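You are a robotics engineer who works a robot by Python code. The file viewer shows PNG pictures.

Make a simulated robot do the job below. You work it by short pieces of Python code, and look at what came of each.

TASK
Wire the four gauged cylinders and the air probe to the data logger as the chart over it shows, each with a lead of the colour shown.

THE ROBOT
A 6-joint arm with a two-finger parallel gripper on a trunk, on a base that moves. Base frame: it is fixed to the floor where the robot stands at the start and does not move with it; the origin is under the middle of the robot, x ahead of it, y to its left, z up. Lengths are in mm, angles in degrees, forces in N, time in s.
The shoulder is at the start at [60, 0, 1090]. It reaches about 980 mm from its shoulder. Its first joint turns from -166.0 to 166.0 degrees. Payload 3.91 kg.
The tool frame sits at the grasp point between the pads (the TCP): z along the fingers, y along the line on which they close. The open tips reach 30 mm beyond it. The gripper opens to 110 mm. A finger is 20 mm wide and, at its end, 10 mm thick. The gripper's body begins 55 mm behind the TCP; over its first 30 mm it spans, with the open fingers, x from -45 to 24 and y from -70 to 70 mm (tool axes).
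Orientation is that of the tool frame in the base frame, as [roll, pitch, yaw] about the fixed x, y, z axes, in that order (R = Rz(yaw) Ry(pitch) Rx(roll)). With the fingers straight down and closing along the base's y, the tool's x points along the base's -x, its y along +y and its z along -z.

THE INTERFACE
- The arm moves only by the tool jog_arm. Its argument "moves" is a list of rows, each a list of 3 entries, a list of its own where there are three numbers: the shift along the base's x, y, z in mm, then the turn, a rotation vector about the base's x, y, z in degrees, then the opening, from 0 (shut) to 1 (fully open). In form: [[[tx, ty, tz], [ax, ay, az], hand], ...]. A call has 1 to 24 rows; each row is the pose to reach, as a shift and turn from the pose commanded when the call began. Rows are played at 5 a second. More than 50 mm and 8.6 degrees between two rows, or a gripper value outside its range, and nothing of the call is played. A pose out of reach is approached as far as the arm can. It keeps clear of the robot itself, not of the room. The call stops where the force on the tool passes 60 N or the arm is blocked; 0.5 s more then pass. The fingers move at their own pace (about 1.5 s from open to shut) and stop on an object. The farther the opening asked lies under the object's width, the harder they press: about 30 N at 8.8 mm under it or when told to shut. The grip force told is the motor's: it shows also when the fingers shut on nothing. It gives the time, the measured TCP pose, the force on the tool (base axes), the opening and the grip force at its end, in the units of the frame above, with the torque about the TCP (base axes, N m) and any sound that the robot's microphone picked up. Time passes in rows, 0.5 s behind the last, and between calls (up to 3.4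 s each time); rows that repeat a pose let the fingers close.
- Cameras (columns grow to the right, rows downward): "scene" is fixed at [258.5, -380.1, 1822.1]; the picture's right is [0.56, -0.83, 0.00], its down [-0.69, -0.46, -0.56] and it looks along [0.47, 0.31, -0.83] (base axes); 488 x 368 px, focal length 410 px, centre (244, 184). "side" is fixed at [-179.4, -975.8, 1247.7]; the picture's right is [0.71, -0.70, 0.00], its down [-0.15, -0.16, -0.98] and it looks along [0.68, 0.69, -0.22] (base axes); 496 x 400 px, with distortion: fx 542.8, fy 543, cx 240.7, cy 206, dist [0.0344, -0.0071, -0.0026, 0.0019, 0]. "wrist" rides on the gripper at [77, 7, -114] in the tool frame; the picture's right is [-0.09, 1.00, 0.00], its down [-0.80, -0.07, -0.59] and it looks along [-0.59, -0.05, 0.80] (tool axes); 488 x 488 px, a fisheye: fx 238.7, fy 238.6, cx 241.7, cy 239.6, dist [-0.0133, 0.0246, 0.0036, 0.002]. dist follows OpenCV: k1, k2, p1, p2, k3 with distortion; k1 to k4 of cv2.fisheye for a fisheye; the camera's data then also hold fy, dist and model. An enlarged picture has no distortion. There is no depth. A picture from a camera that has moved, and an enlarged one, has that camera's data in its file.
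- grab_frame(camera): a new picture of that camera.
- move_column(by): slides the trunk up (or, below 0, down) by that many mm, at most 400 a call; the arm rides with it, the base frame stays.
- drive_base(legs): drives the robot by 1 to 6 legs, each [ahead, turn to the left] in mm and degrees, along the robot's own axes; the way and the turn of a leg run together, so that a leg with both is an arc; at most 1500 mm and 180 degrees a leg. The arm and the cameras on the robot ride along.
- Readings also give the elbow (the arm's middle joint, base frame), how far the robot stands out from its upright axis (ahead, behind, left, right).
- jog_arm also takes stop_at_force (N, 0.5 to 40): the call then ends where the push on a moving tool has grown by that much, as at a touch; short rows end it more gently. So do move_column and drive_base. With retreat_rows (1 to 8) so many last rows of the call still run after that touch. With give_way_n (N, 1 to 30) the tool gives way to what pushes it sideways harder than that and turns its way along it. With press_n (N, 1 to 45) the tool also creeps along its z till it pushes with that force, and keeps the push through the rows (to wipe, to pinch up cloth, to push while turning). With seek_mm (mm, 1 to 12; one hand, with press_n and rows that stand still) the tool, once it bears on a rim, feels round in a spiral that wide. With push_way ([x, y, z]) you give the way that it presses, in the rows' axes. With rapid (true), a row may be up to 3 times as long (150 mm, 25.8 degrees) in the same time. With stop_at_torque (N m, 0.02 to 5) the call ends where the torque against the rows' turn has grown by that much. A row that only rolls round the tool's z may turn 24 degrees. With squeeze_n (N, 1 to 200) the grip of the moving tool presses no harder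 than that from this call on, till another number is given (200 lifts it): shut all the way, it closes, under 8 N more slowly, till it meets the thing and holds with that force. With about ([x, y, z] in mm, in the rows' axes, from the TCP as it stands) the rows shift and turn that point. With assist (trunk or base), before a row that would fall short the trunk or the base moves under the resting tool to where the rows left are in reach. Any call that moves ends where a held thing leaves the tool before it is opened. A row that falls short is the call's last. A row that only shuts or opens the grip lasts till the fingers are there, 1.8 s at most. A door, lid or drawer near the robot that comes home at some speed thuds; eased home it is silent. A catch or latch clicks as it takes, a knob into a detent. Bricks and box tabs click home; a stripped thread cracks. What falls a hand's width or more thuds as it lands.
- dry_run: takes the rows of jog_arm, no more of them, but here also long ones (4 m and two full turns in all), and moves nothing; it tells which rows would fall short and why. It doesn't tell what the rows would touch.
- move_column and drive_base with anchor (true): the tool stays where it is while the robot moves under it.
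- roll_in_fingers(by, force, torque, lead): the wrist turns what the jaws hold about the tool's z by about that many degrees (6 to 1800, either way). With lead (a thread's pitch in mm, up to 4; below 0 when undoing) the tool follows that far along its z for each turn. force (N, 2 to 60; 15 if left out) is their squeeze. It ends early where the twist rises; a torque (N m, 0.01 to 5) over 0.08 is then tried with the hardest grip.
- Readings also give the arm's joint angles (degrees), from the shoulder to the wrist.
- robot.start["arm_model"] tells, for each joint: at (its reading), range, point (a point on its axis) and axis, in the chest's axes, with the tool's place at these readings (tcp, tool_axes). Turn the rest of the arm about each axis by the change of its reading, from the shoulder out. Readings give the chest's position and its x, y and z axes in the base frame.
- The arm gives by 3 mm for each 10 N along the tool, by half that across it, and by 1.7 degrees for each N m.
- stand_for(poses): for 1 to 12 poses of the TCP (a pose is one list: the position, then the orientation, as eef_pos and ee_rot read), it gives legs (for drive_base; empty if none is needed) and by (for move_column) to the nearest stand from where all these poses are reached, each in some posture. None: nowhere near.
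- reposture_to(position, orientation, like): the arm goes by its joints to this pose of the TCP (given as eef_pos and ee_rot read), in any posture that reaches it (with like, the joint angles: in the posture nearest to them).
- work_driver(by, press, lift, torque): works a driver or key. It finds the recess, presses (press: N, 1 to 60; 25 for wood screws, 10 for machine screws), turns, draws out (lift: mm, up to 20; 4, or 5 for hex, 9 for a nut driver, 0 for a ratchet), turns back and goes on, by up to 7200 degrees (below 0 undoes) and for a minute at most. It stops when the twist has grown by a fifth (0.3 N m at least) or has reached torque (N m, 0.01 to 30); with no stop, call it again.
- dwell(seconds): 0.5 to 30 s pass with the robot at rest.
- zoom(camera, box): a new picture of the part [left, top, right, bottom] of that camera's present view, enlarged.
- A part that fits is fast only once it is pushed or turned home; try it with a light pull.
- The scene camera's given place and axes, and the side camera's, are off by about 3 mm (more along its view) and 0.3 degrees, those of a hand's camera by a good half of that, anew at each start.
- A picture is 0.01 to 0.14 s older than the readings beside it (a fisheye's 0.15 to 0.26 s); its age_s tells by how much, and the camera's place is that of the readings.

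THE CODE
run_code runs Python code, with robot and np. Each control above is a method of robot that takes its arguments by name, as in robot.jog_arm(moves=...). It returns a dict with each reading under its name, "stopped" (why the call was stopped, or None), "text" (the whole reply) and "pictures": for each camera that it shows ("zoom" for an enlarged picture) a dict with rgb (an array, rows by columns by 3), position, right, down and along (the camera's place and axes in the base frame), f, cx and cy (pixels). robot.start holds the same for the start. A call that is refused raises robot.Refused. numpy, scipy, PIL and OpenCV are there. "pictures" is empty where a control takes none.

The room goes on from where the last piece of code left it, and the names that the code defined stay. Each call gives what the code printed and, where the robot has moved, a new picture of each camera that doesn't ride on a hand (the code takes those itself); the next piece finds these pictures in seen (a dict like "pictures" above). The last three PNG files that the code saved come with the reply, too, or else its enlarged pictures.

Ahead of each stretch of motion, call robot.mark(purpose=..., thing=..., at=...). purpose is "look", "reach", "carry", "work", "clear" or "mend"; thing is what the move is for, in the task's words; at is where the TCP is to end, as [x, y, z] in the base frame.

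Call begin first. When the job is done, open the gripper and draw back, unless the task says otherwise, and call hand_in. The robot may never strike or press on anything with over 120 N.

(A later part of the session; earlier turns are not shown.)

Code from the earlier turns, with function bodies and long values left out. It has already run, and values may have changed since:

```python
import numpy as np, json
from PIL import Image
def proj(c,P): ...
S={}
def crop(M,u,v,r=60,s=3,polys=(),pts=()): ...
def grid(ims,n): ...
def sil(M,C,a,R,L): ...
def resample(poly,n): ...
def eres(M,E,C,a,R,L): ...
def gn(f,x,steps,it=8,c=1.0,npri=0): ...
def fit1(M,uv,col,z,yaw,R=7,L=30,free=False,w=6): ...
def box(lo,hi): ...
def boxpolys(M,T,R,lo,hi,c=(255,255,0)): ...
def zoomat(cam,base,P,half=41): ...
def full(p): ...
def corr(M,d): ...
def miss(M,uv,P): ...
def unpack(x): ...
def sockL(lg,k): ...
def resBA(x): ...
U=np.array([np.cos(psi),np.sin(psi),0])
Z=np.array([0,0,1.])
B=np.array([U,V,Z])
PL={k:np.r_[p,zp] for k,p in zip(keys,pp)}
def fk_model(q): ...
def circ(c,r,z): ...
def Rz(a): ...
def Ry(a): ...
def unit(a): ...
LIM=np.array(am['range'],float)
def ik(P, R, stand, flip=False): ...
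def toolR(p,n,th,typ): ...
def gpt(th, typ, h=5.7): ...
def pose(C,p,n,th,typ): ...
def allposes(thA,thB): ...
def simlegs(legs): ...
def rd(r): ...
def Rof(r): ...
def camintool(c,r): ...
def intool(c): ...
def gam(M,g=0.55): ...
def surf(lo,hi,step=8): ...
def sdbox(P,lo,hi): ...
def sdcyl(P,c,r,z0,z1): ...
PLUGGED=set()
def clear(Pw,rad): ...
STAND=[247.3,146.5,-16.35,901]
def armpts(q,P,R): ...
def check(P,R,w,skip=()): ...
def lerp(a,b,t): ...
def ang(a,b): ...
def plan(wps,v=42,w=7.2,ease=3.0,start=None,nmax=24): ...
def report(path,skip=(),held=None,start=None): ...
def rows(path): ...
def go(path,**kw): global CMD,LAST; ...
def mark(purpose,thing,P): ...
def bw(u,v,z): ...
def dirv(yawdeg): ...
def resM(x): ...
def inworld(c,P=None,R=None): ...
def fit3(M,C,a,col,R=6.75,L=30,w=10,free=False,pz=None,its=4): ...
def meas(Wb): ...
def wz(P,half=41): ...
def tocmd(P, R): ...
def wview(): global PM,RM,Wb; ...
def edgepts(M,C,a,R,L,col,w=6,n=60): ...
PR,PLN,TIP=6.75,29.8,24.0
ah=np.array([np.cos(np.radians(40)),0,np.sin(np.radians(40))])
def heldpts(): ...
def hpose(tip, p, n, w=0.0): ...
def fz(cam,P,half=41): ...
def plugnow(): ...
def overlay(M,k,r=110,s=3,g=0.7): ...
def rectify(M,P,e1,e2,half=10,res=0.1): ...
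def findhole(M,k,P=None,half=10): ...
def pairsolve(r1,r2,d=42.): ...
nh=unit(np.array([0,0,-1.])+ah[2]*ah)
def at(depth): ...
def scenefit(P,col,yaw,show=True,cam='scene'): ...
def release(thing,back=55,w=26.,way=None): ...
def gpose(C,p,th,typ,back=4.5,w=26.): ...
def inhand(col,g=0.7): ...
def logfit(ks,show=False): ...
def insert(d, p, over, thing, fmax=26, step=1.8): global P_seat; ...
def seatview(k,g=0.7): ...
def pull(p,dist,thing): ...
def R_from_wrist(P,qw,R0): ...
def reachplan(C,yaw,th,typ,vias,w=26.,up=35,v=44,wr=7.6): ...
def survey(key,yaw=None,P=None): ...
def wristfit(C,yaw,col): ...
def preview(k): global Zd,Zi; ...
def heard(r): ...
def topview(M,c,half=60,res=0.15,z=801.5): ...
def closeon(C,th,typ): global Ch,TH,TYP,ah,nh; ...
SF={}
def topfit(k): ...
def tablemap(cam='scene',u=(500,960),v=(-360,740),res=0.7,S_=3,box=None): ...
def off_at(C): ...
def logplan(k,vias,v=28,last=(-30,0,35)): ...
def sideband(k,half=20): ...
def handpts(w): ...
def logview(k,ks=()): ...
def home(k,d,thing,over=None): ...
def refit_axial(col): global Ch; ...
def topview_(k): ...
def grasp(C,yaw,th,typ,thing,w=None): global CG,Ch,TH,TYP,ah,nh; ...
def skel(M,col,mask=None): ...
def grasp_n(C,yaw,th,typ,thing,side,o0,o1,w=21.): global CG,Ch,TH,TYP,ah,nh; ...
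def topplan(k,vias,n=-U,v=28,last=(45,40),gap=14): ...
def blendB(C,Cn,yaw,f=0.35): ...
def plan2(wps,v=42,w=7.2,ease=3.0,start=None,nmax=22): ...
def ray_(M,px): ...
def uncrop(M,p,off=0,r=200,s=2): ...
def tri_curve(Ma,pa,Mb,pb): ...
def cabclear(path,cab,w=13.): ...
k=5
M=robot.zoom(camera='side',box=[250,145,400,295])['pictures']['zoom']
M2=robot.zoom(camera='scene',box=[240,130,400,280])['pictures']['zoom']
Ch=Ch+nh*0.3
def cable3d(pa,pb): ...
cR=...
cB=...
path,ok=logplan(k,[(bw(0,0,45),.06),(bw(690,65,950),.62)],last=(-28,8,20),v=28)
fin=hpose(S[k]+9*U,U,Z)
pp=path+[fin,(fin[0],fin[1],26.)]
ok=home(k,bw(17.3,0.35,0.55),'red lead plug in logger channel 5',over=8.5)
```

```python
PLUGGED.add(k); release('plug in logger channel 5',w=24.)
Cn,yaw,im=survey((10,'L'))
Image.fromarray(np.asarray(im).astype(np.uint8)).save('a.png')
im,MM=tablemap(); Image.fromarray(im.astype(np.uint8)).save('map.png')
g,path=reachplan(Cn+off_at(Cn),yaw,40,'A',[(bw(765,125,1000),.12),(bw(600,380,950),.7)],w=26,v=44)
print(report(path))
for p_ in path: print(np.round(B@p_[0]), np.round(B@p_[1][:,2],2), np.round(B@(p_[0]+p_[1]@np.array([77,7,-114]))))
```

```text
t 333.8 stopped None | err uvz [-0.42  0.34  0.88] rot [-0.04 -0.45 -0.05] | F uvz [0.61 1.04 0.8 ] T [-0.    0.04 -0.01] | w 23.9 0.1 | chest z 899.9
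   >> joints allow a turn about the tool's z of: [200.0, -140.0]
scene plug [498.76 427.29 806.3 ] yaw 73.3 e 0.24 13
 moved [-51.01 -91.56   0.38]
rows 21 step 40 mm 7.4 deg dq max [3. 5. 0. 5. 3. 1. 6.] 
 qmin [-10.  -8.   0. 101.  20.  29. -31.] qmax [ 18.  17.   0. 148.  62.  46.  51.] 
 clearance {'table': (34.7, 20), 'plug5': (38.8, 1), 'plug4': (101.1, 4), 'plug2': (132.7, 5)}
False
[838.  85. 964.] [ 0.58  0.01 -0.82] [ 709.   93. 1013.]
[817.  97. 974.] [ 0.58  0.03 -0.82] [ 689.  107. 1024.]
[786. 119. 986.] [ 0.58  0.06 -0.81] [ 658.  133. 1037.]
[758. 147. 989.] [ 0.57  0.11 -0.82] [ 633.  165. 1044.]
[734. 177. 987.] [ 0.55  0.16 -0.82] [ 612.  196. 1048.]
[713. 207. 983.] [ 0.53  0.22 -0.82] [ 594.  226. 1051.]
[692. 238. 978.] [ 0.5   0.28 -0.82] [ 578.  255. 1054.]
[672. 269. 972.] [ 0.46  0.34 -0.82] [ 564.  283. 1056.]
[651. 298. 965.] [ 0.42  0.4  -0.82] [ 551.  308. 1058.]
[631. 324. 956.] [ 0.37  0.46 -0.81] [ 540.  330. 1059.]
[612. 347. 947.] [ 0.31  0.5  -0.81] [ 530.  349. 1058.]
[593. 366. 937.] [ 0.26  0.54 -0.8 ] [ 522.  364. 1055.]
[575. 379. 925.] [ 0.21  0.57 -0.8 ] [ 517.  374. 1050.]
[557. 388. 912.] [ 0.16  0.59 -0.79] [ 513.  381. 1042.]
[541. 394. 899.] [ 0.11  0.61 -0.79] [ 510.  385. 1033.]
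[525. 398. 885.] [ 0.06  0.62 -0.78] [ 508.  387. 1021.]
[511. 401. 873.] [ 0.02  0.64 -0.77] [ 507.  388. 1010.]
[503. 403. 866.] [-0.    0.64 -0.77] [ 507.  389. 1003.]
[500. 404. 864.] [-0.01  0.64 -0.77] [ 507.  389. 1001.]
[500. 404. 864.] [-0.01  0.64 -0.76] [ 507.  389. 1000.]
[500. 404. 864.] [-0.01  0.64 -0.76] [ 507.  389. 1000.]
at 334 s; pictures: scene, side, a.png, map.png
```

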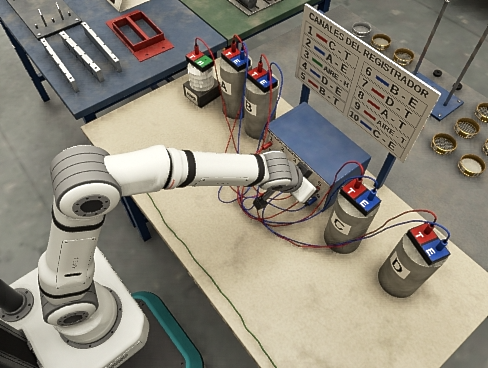

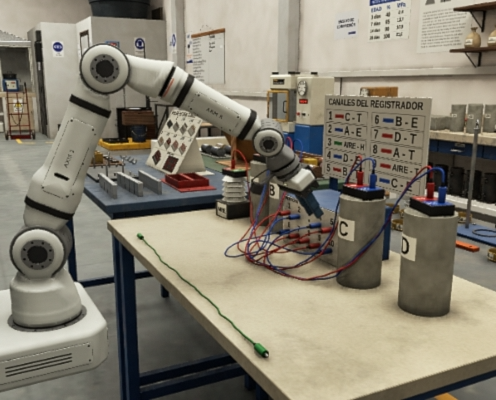

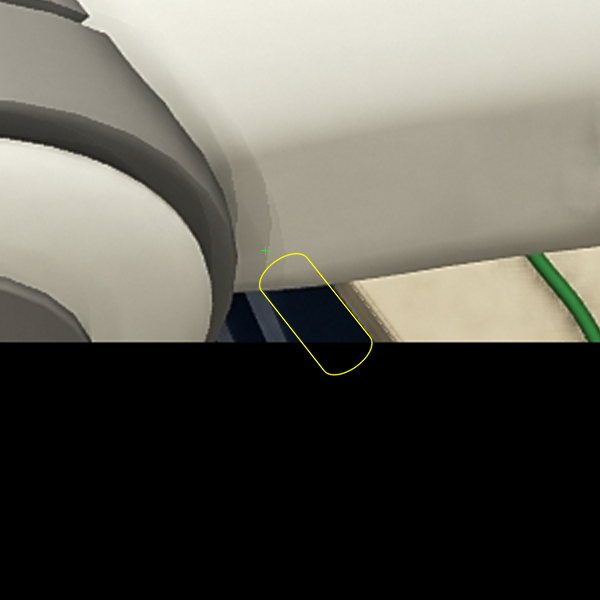

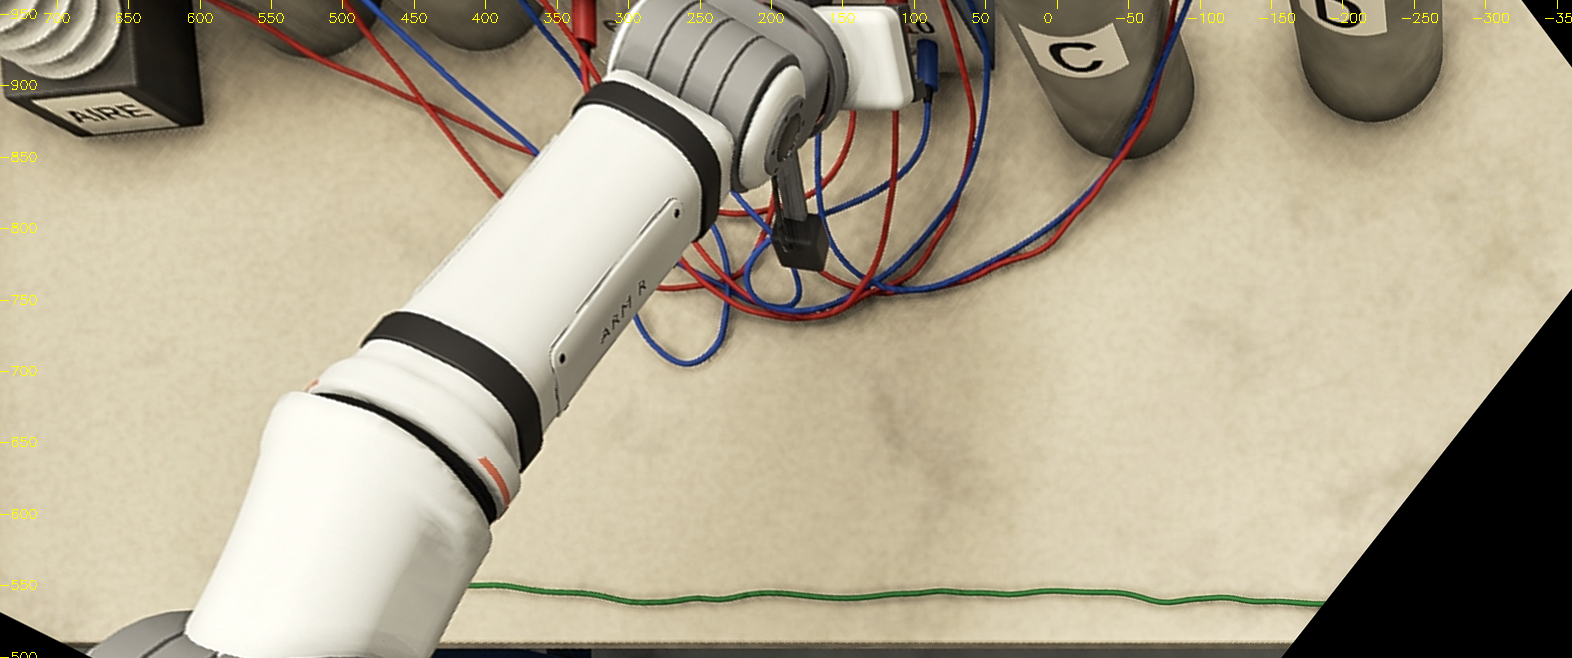

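```python
Cn=bw(549.8,518.9,806.3); yaw=71.; PL[(10,'L')]=Cn
Cs,ys,im=scenefit(Cn,'g',71.,cam='side'); Image.fromarray(np.asarray(im).astype(np.uint8)).save('a.png')
g,path=reachplan(Cn+off_at(Cn),yaw,40,'A',[(bw(765,125,1000),.12),(bw(610,370,950),.7)],w=26,v=44)
print(report(path)); print(LIM)
print(check(*g))
for p_ in path: print(np.round(B@p_[0]), np.round(B@p_[1][:,2],2), np.round(ik(p_[0],p_[1],STAND)))
print(robot.dry_run(moves=rows(path+[g]))['text'])
```

```text
side plug [549.09 517.56 806.3 ] yaw 70.1 e 0.11 50
rows 21 step 39 mm 7.6 deg dq max [3. 5. 0. 5. 3. 1. 6.] 
 qmin [-25.  -8.   0. 101.  20.  29. -31.] qmax [ 18.  17.   0. 138.  69.  38.  60.] 
 clearance {'table': (34.6, 20), 'plug5': (38.8, 1), 'plug4': (100.0, 4), 'plug2': (133.5, 6)}
True
[[-164.  164.]
 [ -84.  118.]
 [   0.    0.]
 [   2.  147.]
 [-164.  164.]
 [-115.  115.]
 [-172.  172.]]
(array([-25.73,  11.39,   0.  , 138.32,  77.99,  35.4 ,  49.73]), 'table', np.float64(-0.4343825141669413))
[837.  85. 964.] [ 0.58  0.01 -0.82] [ 18.  16.   0. 103.  20.  29. -29.]
[816.  97. 975.] [ 0.58  0.03 -0.81] [ 17.  12.   0. 106.  22.  29. -27.]
[786. 119. 986.] [ 0.59  0.06 -0.81] [ 17.   7.   0. 111.  25.  30. -22.]
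[761. 144. 989.] [ 0.58  0.1  -0.81] [ 15.   3.   0. 115.  28.  30. -16.]
[741. 169. 987.] [ 0.58  0.15 -0.8 ] [ 13.   0.   0. 119.  31.  31. -10.]
[722. 196. 984.] [ 0.56  0.2  -0.8 ] [ 11.  -2.   0. 122.  34.  31.  -5.]
[704. 223. 980.] [ 0.55  0.25 -0.8 ] [  9.  -4.   0. 125.  37.  32.   1.]
[686. 250. 975.] [ 0.52  0.3  -0.8 ] [  7.  -6.   0. 128.  40.  33.   7.]
[669. 277. 969.] [ 0.5   0.35 -0.79] [  4.  -7.   0. 130.  43.  33.  13.]
[652. 304. 962.] [ 0.46  0.41 -0.79] [  1.  -8.   0. 133.  46.  34.  18.]
[636. 331. 954.] [ 0.42  0.46 -0.78] [ -2.  -8.   0. 135.  50.  34.  24.]
[620. 358. 944.] [ 0.37  0.51 -0.78] [ -5.  -8.   0. 136.  53.  35.  30.]
[606. 384. 933.] [ 0.32  0.55 -0.77] [ -9.  -7.   0. 137.  56.  35.  36.]
[592. 409. 921.] [ 0.25  0.58 -0.77] [-12.  -5.   0. 138.  59.  36.  41.]
[580. 433. 906.] [ 0.19  0.61 -0.77] [-16.  -3.   0. 138.  62.  36.  46.]
[568. 457. 890.] [ 0.12  0.63 -0.77] [-19.   1.   0. 138.  64.  37.  51.]
[558. 478. 876.] [ 0.06  0.64 -0.77] [-22.   4.   0. 138.  67.  37.  56.]
[552. 491. 867.] [ 0.03  0.64 -0.77] [-24.   5.   0. 137.  68.  38.  59.]
[550. 495. 864.] [ 0.01  0.64 -0.76] [-24.   6.   0. 137.  69.  38.  59.]
[550. 496. 864.] [ 0.01  0.64 -0.76] [-24.   6.   0. 137.  69.  38.  60.]
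[550. 496. 864.] [ 0.01  0.64 -0.76] [-25.   6.   0. 137.  69.  38.  60.]
every row is in reach
at 334 s; pictures: scene, side, a.png
```

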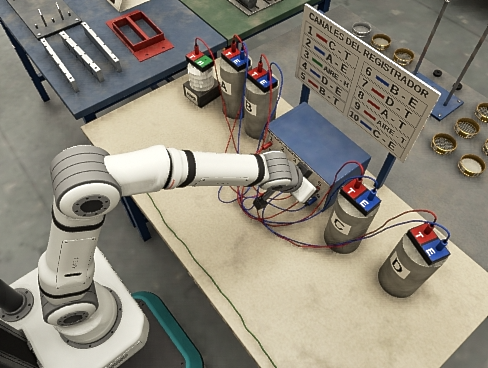

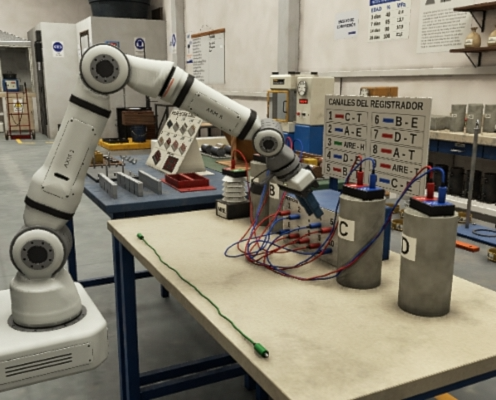

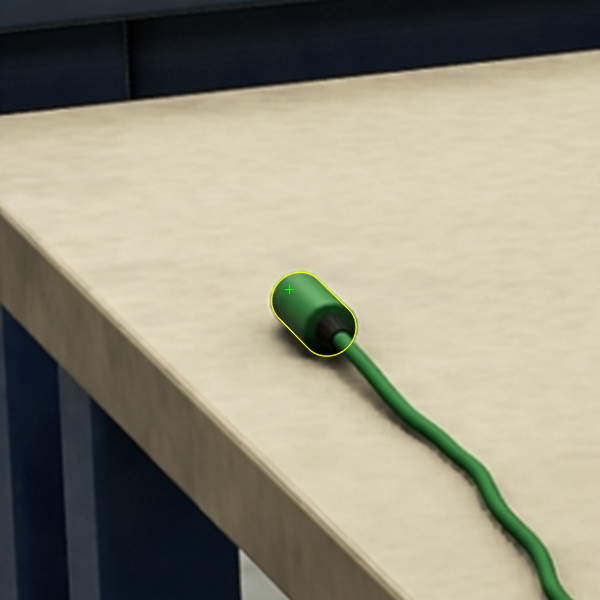

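```python
mark('reach','green lead plug for the air probe, socket H',g[0]); go(path)
C,yw,e,n=wristfit(Cn+off_at(Cn),yaw,'g')
```

```text
t 338.1 stopped None | err uvz [ 0.48 -0.12  0.19] rot [-0.12  0.07  0.04] | F uvz [-0.83 -1.01  0.2 ] T [ 0.01  0.01 -0.01] | w 25.9 0.0 | chest z 899.9
   >> joints allow a turn about the tool's z of: [110.0, -230.0]
cam-cmd uvz [-0.33 -0.92  0.96] rot [-0.09  0.07  0.07]
wrist plug [548.88 521.34 806.3 ] diff [-1.46  0.32  0.  ] yaw 69.5 e 0.79 n 54
at 338 s; pictures: scene, side, a.png
```

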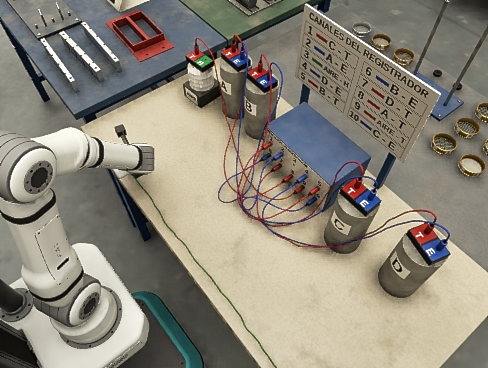

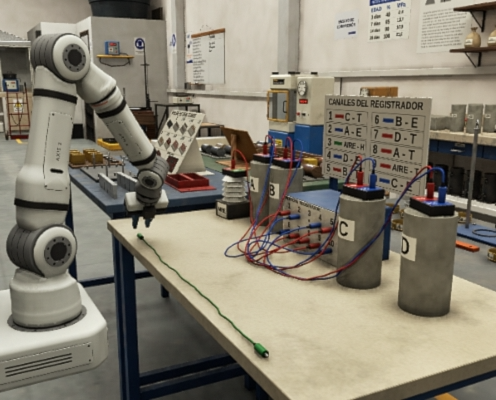

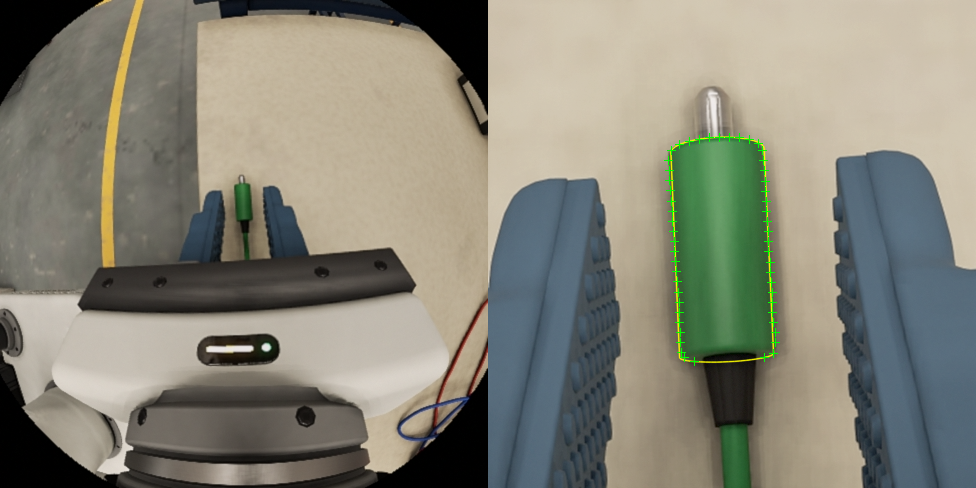

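```python
r=grasp(C,70.2,40,'A','green lead plug for the air probe, socket H')
im0=refit_axial('g')
k='AIRE-H'; S[k]=SF[k]+bw(0,1.7,0); print(B@S[k],B@S['AIRE-T'])
path,ok=topplan(k,[(bw(0,0,50),.05),(bw(700,590,975),.65)],n=-U,v=30,last=(75,4),gap=11)
print(ok)
for p_ in path: print(np.round(B@p_[0]), np.round(B@(p_[0]+p_[1]@Ch)), np.round(B@p_[1]@ah,2), np.round(B@(p_[0]+p_[1]@np.array([77,7,-114]))))
M=robot.zoom(camera='side',box=[190,130,300,250])['pictures']['zoom']
pts=[p_[0]+p_[1]@(Ch+ah*TIP) for p_ in path]; cams=[p_[0]+p_[1]@np.array([77,7,-114]) for p_ in path]
im=crop(M,M['rgb'].shape[1]/2,M['rgb'].shape[0]/2,r=200,s=2,pts=[(proj(M,t)[0],(255,255,0)) for t in pts]+[(proj(M,t)[0],(0,255,255)) for t in cams])
M2=robot.zoom(camera='scene',box=[150,20,280,150])['pictures']['zoom']
im2=crop(M2,M2['rgb'].shape[1]/2,M2['rgb'].shape[0]/2,r=200,s=2,pts=[(proj(M2,t)[0],(255,255,0)) for t in pts]+[(proj(M2,t)[0],(0,255,255)) for t in cams])
Image.fromarray(im0).save('a.png'); Image.fromarray(np.hstack([im,im2])).save('b.png')
```

```text
t 340.0 stopped None | err uvz [ 0.71 -0.47  1.89] rot [ 0.08 -0.01 -0.23] | F uvz [-0.17 -1.11  0.7 ] T [ 0.05 -0.02  0.  ] | w 12.8 30.4 | chest z 899.9
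   >> mean force: [-0.23, 0.18, 1.79]
   >> joints allow a turn about the tool's z of: [120.0, -220.0]
cam-cmd uvz [-0.04 -0.69 -0.19] rot [0.11 0.   0.03]
axial refit 0.35 from 23 points
[929.02 629.91 960.8 ] [926.93 672.14 960.88]
rows 24 step 30 mm 7.5 deg dq max [1. 3. 0. 5. 9. 1. 3.] 
 qmin [-42.   6.   0.  65. -48.  35.  50.] qmax [-26.  38.   0. 139.  79.  44.  71.] 
 clearance {'held/AIRE': (10.9, 22), 'plugAIRE-T': (25.2, 21), 'AIRE': (26.8, 20), 'plug1': (287.6, 1)}
True
[548. 504. 836.] [549. 522. 814.] [0.02 1.   0.01] [552. 489. 973.]
[549. 504. 854.] [551. 523. 832.] [-0.02  1.    0.01] [546. 489. 991.]
[558. 509. 874.] [560. 527. 852.] [-0.11  0.99 -0.01] [ 545.  495. 1010.]
[571. 517. 888.] [573. 534. 865.] [-0.2   0.98 -0.06] [ 548.  505. 1023.]
[584. 524. 899.] [586. 541. 876.] [-0.29  0.95 -0.12] [ 552.  516. 1033.]
[598. 532. 909.] [601. 548. 885.] [-0.37  0.91 -0.19] [ 556.  527. 1041.]
[612. 540. 919.] [615. 555. 895.] [-0.43  0.86 -0.26] [ 561.  537. 1047.]
[627. 548. 928.] [630. 562. 903.] [-0.48  0.81 -0.35] [ 565.  547. 1052.]
[642. 557. 938.] [646. 569. 912.] [-0.51  0.74 -0.44] [ 570.  557. 1055.]
[657. 565. 947.] [663. 576. 921.] [-0.53  0.67 -0.53] [ 576.  567. 1058.]
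[673. 573. 956.] [681. 583. 930.] [-0.52  0.59 -0.61] [ 583.  577. 1060.]
[691. 581. 965.] [700. 589. 939.] [-0.5   0.51 -0.7 ] [ 591.  586. 1060.]
[709. 589. 974.] [720. 596. 948.] [-0.46  0.43 -0.78] [ 601.  595. 1059.]
[729. 597. 983.] [742. 603. 958.] [-0.4   0.34 -0.85] [ 613.  604. 1057.]
[751. 605. 991.] [766. 609. 967.] [-0.33  0.26 -0.91] [ 628.  612. 1053.]
[774. 613. 999.] [792. 615. 977.] [-0.24  0.18 -0.95] [ 646.  620. 1048.]
[ 801.  620. 1007.] [821. 621. 986.] [-0.14  0.1  -0.98] [ 668.  628. 1041.]
[ 830.  626. 1013.] [851. 626. 994.] [-0.06  0.04 -1.  ] [ 694.  633. 1035.]
[ 859.  629. 1015.] [881. 629. 997.] [-0.01  0.01 -1.  ] [ 722.  636. 1031.]
[ 885.  630. 1015.] [907. 630. 997.] [ 0.  0. -1.] [ 748.  637. 1029.]
[ 901.  630. 1014.] [923. 630. 996.] [ 0.  0. -1.] [ 764.  637. 1028.]
[ 906.  630. 1014.] [928. 630. 996.] [ 0.  0. -1.] [ 769.  637. 1028.]
[ 906.  630. 1014.] [929. 630. 996.] [ 0.  0. -1.] [ 769.  637. 1027.]
[ 906.  630. 1014.] [929. 630. 996.] [ 0.  0. -1.] [ 770.  637. 1027.]
at 340 s; pictures: scene, side, a.png, b.png
```

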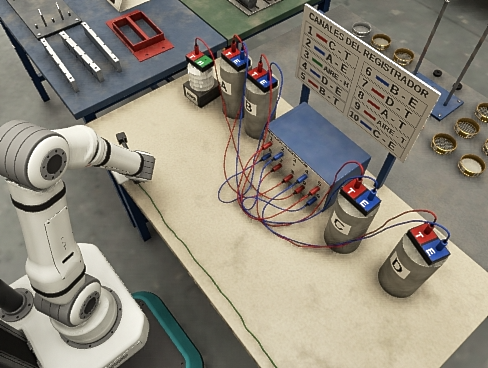

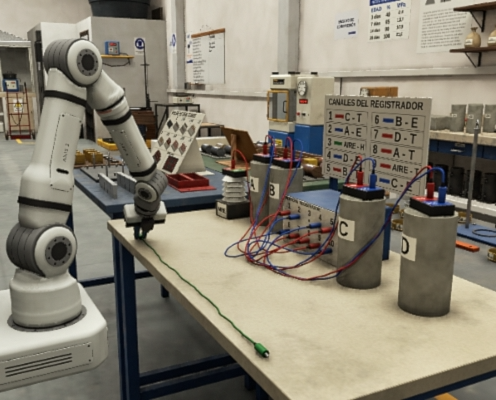

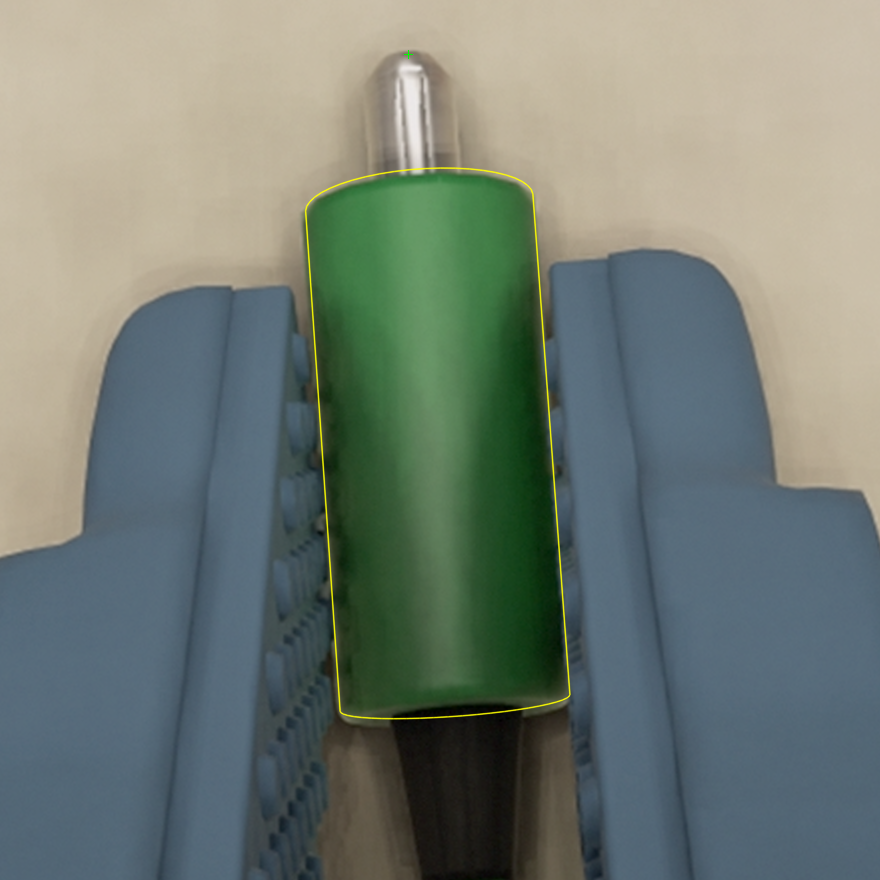

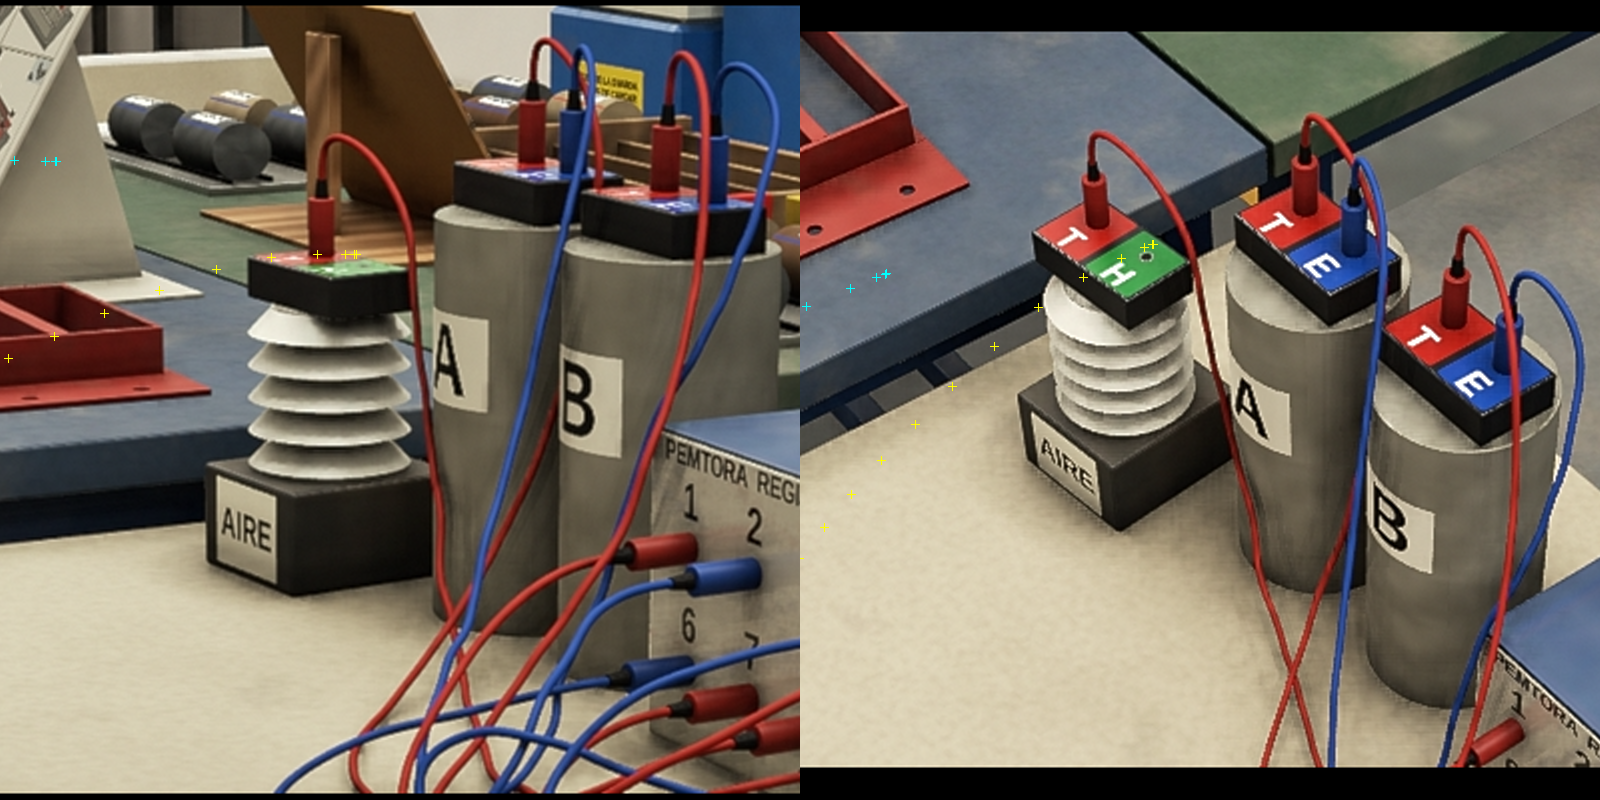

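```python
cT=cable3d([(323,160),(333,137),(358,143),(385,170),(403,205),(412,260),(418,330),(428,400),(440,500)],[(1093,165),(1094,138),(1110,135),(1140,160),(1168,195),(1188,235),(1200,290),(1212,355),(1228,430),(1248,500),(1258,560)])
fin=hpose(S[k]-9*Z,-Z,-U)
pp=path+[fin,(fin[0],fin[1],26.)]
print(cabclear(pp,cT))
print(heldpts()@np.eye(3), Ch, ah)
for q in (path[-1],fin):
    print(np.round(B@(q[0]+q[1]@(Ch-ah*15))),np.round(B@(q[0]+q[1]@(Ch-ah*25))))
```

```text
0.0 [ 933.  676. 1014.]; 0.1 [ 925.  647. 1030.]; 0.0 [ 779.  325. 1070.]; 1.1 [ 914.  569. 1022.]; 7.1 [ 932.  592. 1001.]; 7.4 [956. 628. 966.]; 4.9 [987. 678. 920.]; 4.3 [1021.  731.  870.]; 2.2 [1074.  815.  792.]; 
[(193, 368), (191, 355), (181, 336), (168, 319), (159, 302), (153, 285), (151, 269), (152, 253), (155, 237), (160, 221), (158, 203), (151, 185), (140, 167), (129, 147), (117, 127), (109, 104), (86, 80), (61, 54), (37, 29), (19, 18), (10, 12), (7, 13), (7, 14), (7, 14), (9, 17), (8, 17)]
[[-16.23   0.05  15.83]
 [ -7.04   0.05  23.54]
 [  5.22   0.05  33.83]
 [ 15.18   0.05  42.18]] [-0.91  0.05 28.69] [ 0.77 -0.    0.64]
[ 929.  630. 1011.] [ 929.  630. 1021.]
[929. 630. 991.] [ 929.  630. 1001.]
at 340 s; pictures: none, as the robot has not moved
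```

```python
mark('carry','green lead plug to the air probe, socket H',fin[0]); r=go(path)
d=topview_(k)
```

```text
t 345.0 stopped None | err uvz [-0.11 -1.21 -0.44] rot [ 0.2  -0.05 -0.13] | F uvz [0.7  0.12 0.2 ] T [-0.   -0.02  0.  ] | w 12.7 29.5 | chest z 899.9
   >> joints allow a turn about the tool's z of: [100.0, -230.0]
cam-cmd uvz [-0.49 -0.47 -1.61] rot [ 0.07 -0.16 -0.1 ]
plane hit - tip [  2.43   0.98 -11.  ] 0.93
side lateral axis [ 0.9  -0.44  0.  ]
at 345 s; pictures: scene, side, a.png, b.png
```

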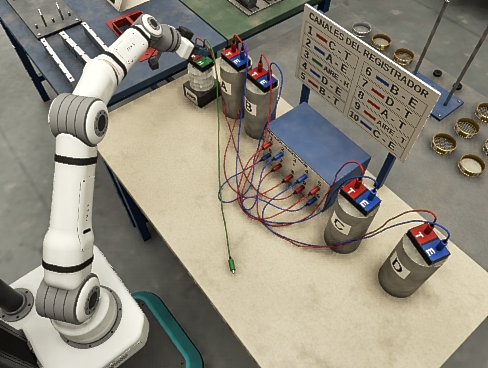

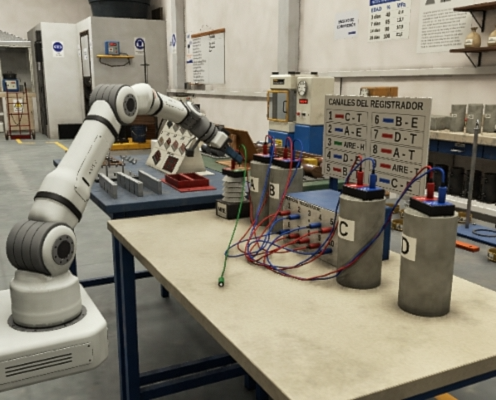

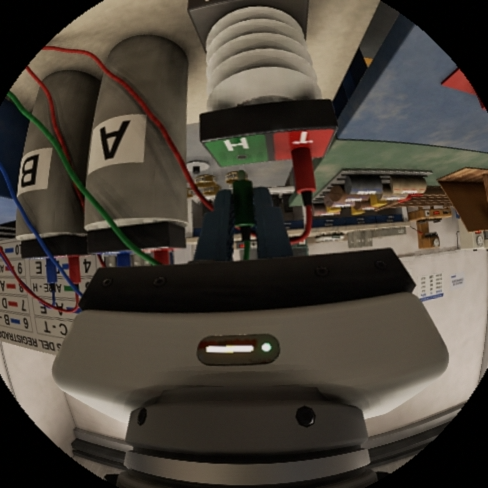

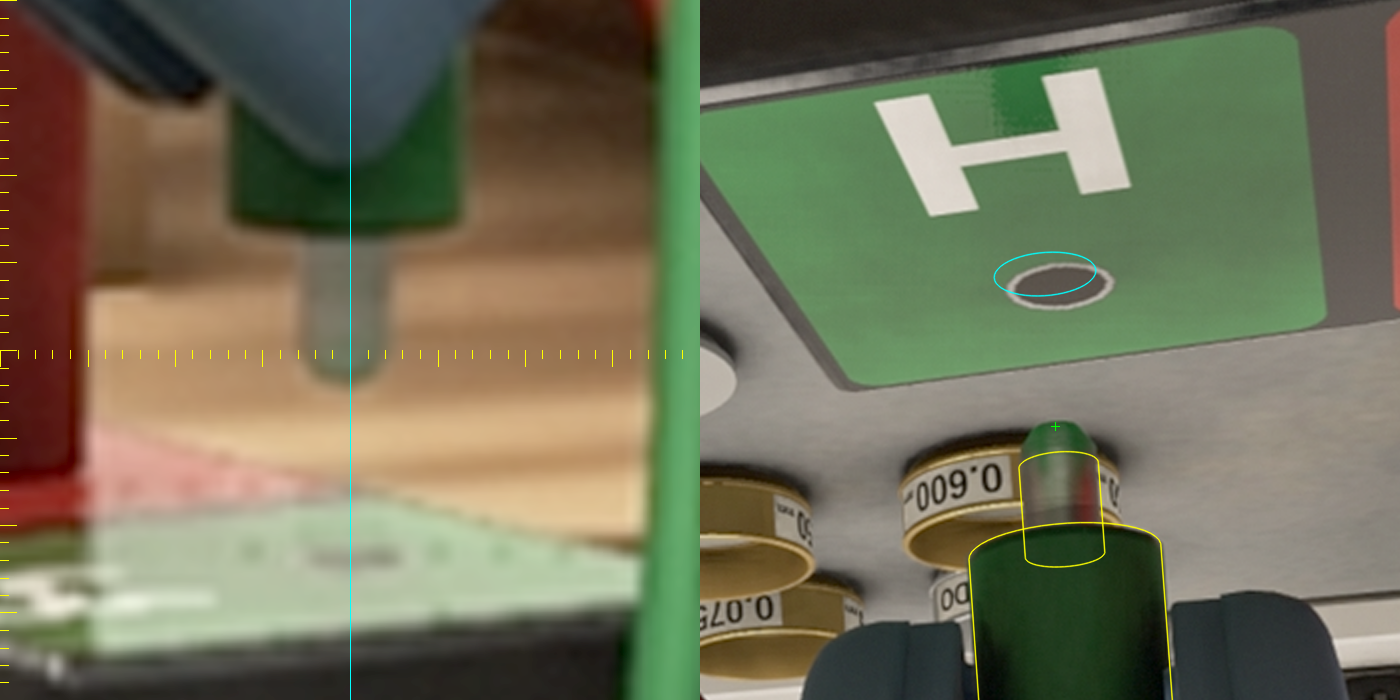

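```python
ok=home(k,bw(0.75,1.0,-10.1),'green lead plug in the air probe, socket H',over=12.5)
if ok:
    PLUGGED.add(k); release('plug in the air probe, socket H',w=24.)
    im,MM=tablemap(); Image.fromarray(im.astype(np.uint8)).save('map.png')
```

```text
t 348.3 stopped None | err uvz [-1.96 -0.77 10.56] rot [ 0.25 -1.45 -0.15] | F uvz [ 1.88 -1.91 19.3 ] T [-0.11 -0.36 -0.05] | w 12.7 30.0 | chest z 901.4
   >> mean force: [0.66, -2.31, 18.61]
   >> joints allow a turn about the tool's z of: [100.0, -240.0]
   >> heard: snap
depth by reading 10.9
t 349.4 stopped None | err uvz [-0.57 -0.85 -0.71] rot [-0.12  0.15 -0.21] | F uvz [-1.53 -1.44 -2.1 ] T [-0.05  0.12 -0.03] | w 12.7 30.1 | chest z 900.9
   >> mean force: [-2.59, -1.31, -2.44]
   >> joints allow a turn about the tool's z of: [100.0, -230.0]
pull 2.4 N depth by reading 8.4
cam-cmd uvz [-0.56 -0.95 -2.67] rot [-0.22  0.19 -0.31]
HOME
t 351.2 stopped None | err uvz [-0.07  0.89  0.45] rot [ 0.01 -0.05 -0.16] | F uvz [-1.11  0.17  0.2 ] T [-0.    0.04 -0.03] | w 23.4 0.1 | chest z 901.0
   >> joints allow a turn about the tool's z of: [100.0, -240.0]
at 351 s; pictures: scene, side, a.png, map.png
```

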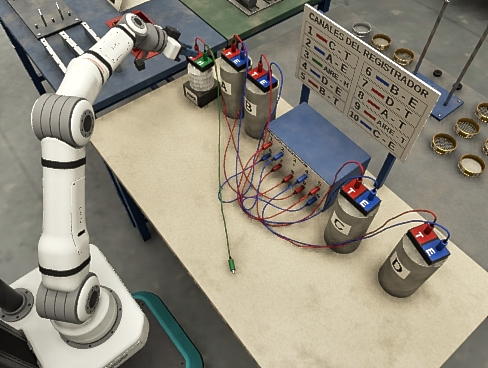

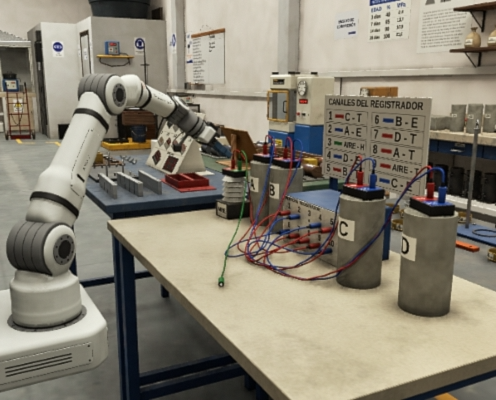

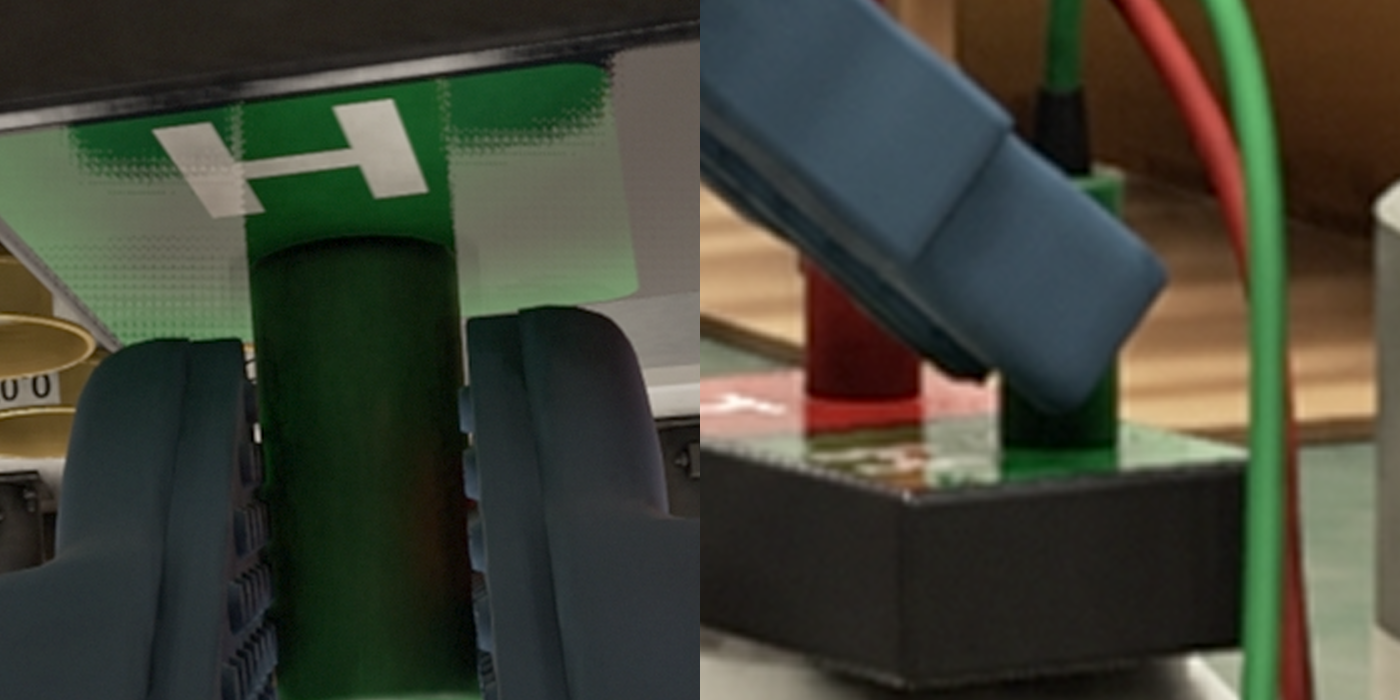

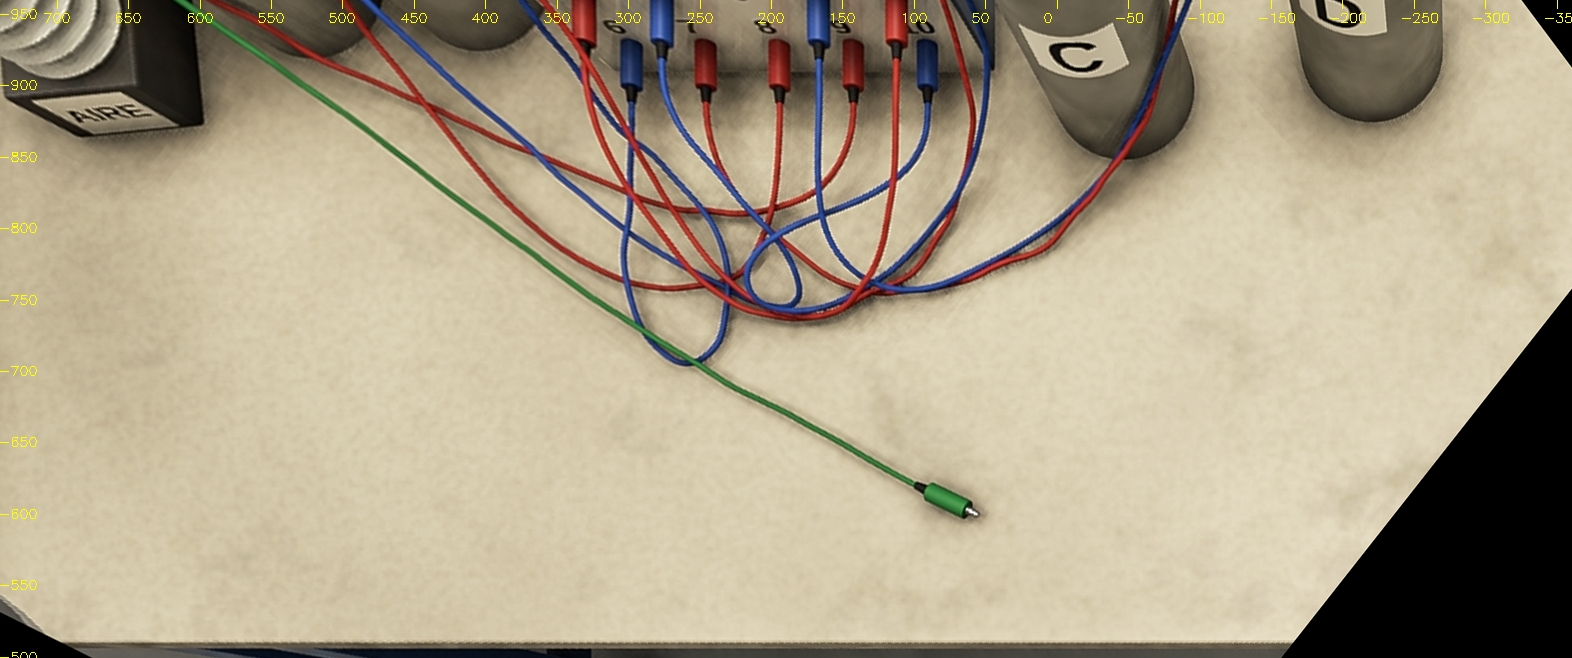

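```python
Cn,yaw,im=survey((10,'R'),-135,bw(609,74,806.3))
Image.fromarray(np.asarray(im).astype(np.uint8)).save('a.png')
g,path=reachplan(Cn+off_at(Cn),yaw,35,'B',[(bw(790,595,1050),.1),(bw(660,270,980),.62)],w=24,v=46)
print(report(path))
for p_ in path: print(np.round(B@p_[0]), np.round(B@p_[1][:,2],2), np.round(B@(p_[0]+p_[1]@np.array([77,7,-114]))))
M=robot.zoom(camera='side',box=[170,130,330,300])['pictures']['zoom']
pts=[p_[0]+30*p_[1][:,2] for p_ in path]; cams=[p_[0]+p_[1]@np.array([77,7,-114]) for p_ in path]
im=crop(M,M['rgb'].shape[1]/2,M['rgb'].shape[0]/2,r=200,s=2,pts=[(proj(M,t)[0],(255,255,0)) for t in pts]+[(proj(M,t)[0],(0,255,255)) for t in cams])
Image.fromarray(im).save('b.png')
```

```text
scene plug [609.12  75.15 806.3 ] yaw -133.7 e 0.23 52
 moved [ 73.15 322.53   0.38]
rows 21 step 47 mm 7.8 deg dq max [4. 5. 0. 7. 1. 1. 5.] 
 qmin [-41.   1.   0.  71. -47.  45.  67.] qmax [  4.  33.   0. 124. -36.  64. 136.] 
 clearance {'table': (34.5, 21), 'plugAIRE-H': (38.8, 1), 'AIRE': (81.0, 3), 'A': (124.9, 5)}
True
[ 854.  625. 1034.] [ 0.76 -0.   -0.65] [ 717.  633. 1049.]
[ 829.  613. 1040.] [ 0.75 -0.01 -0.66] [ 693.  624. 1058.]
[ 798.  582. 1041.] [ 0.72 -0.04 -0.69] [ 664.  602. 1065.]
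[ 774.  542. 1036.] [ 0.69 -0.09 -0.72] [ 643.  574. 1066.]
[ 754.  500. 1029.] [ 0.65 -0.14 -0.75] [ 628.  546. 1064.]
[ 735.  457. 1020.] [ 0.61 -0.2  -0.77] [ 617.  517. 1060.]
[ 718.  414. 1011.] [ 0.56 -0.26 -0.79] [ 610.  487. 1055.]
[ 702.  374. 1001.] [ 0.51 -0.31 -0.8 ] [ 605.  460. 1048.]
[688. 337. 990.] [ 0.45 -0.36 -0.82] [ 604.  433. 1041.]
[676. 302. 979.] [ 0.39 -0.41 -0.83] [ 606.  408. 1032.]
[665. 270. 967.] [ 0.32 -0.45 -0.84] [ 611.  384. 1021.]
[656. 240. 953.] [ 0.25 -0.48 -0.84] [ 619.  361. 1009.]
[648. 213. 938.] [ 0.16 -0.51 -0.85] [629. 337. 995.]
[641. 186. 923.] [ 0.08 -0.53 -0.85] [640. 312. 979.]
[635. 161. 907.] [-0.01 -0.54 -0.84] [652. 286. 962.]
[629. 137. 890.] [-0.1  -0.54 -0.84] [664. 259. 944.]
[624. 116. 876.] [-0.18 -0.53 -0.83] [674. 233. 928.]
[621. 103. 868.] [-0.23 -0.52 -0.82] [680. 217. 918.]
[621.  99. 865.] [-0.24 -0.52 -0.82] [682. 212. 915.]
[620.  98. 864.] [-0.25 -0.52 -0.82] [682. 211. 914.]
[620.  98. 864.] [-0.25 -0.52 -0.82] [682. 211. 914.]
at 351 s; pictures: a.png, b.png
```

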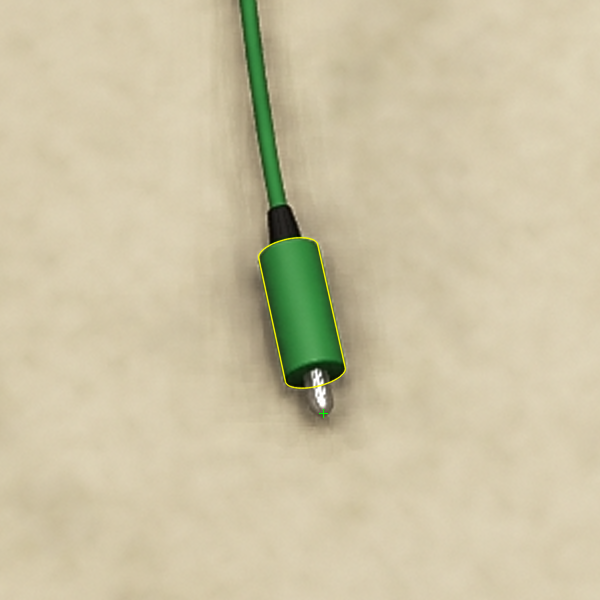

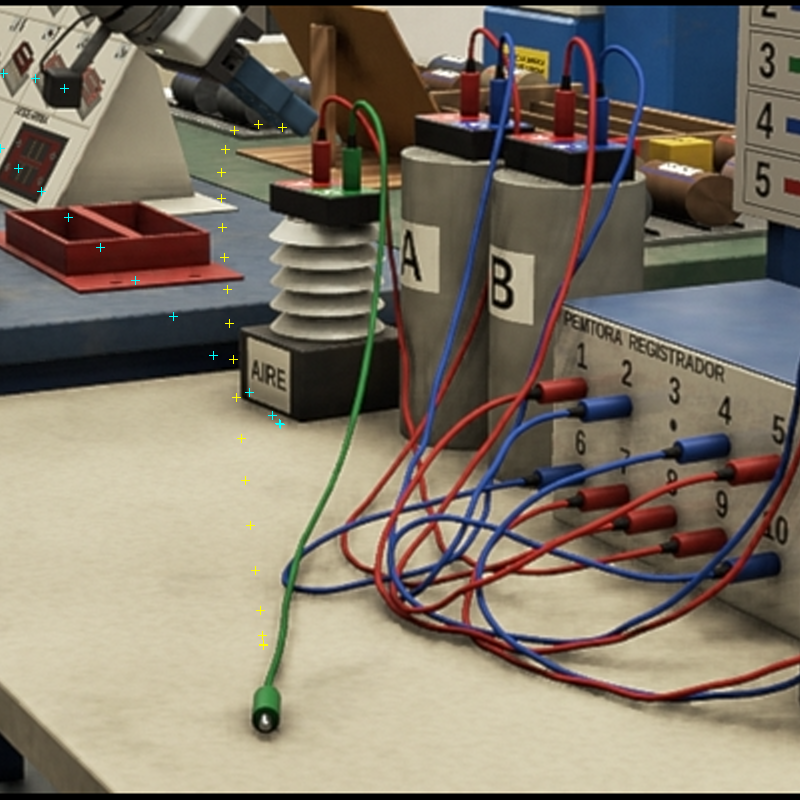

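```python
mark('reach','free plug of the green lead from AIRE-H',g[0]); go(path)
C,yw,e,n=wristfit(Cn+off_at(Cn),yaw,'g')
```

```text
t 355.6 stopped None | err uvz [-1.64 -0.43  0.79] rot [ 0.02 -0.01  0.22] | F uvz [ 0.06 -0.82  0.8 ] T [ 0.01 -0.03 -0.01] | w 23.4 0.0 | chest z 901.0
   >> joints allow a turn about the tool's z of: [30.0, -300.0]
cam-cmd uvz [-0.78 -0.19  0.82] rot [-0.05  0.23  0.16]
wrist plug [611.06  77.92 806.3 ] diff [1.16 1.69 0.  ] yaw -133.9 e 0.33 n 50
at 356 s; pictures: scene, side, a.png
```

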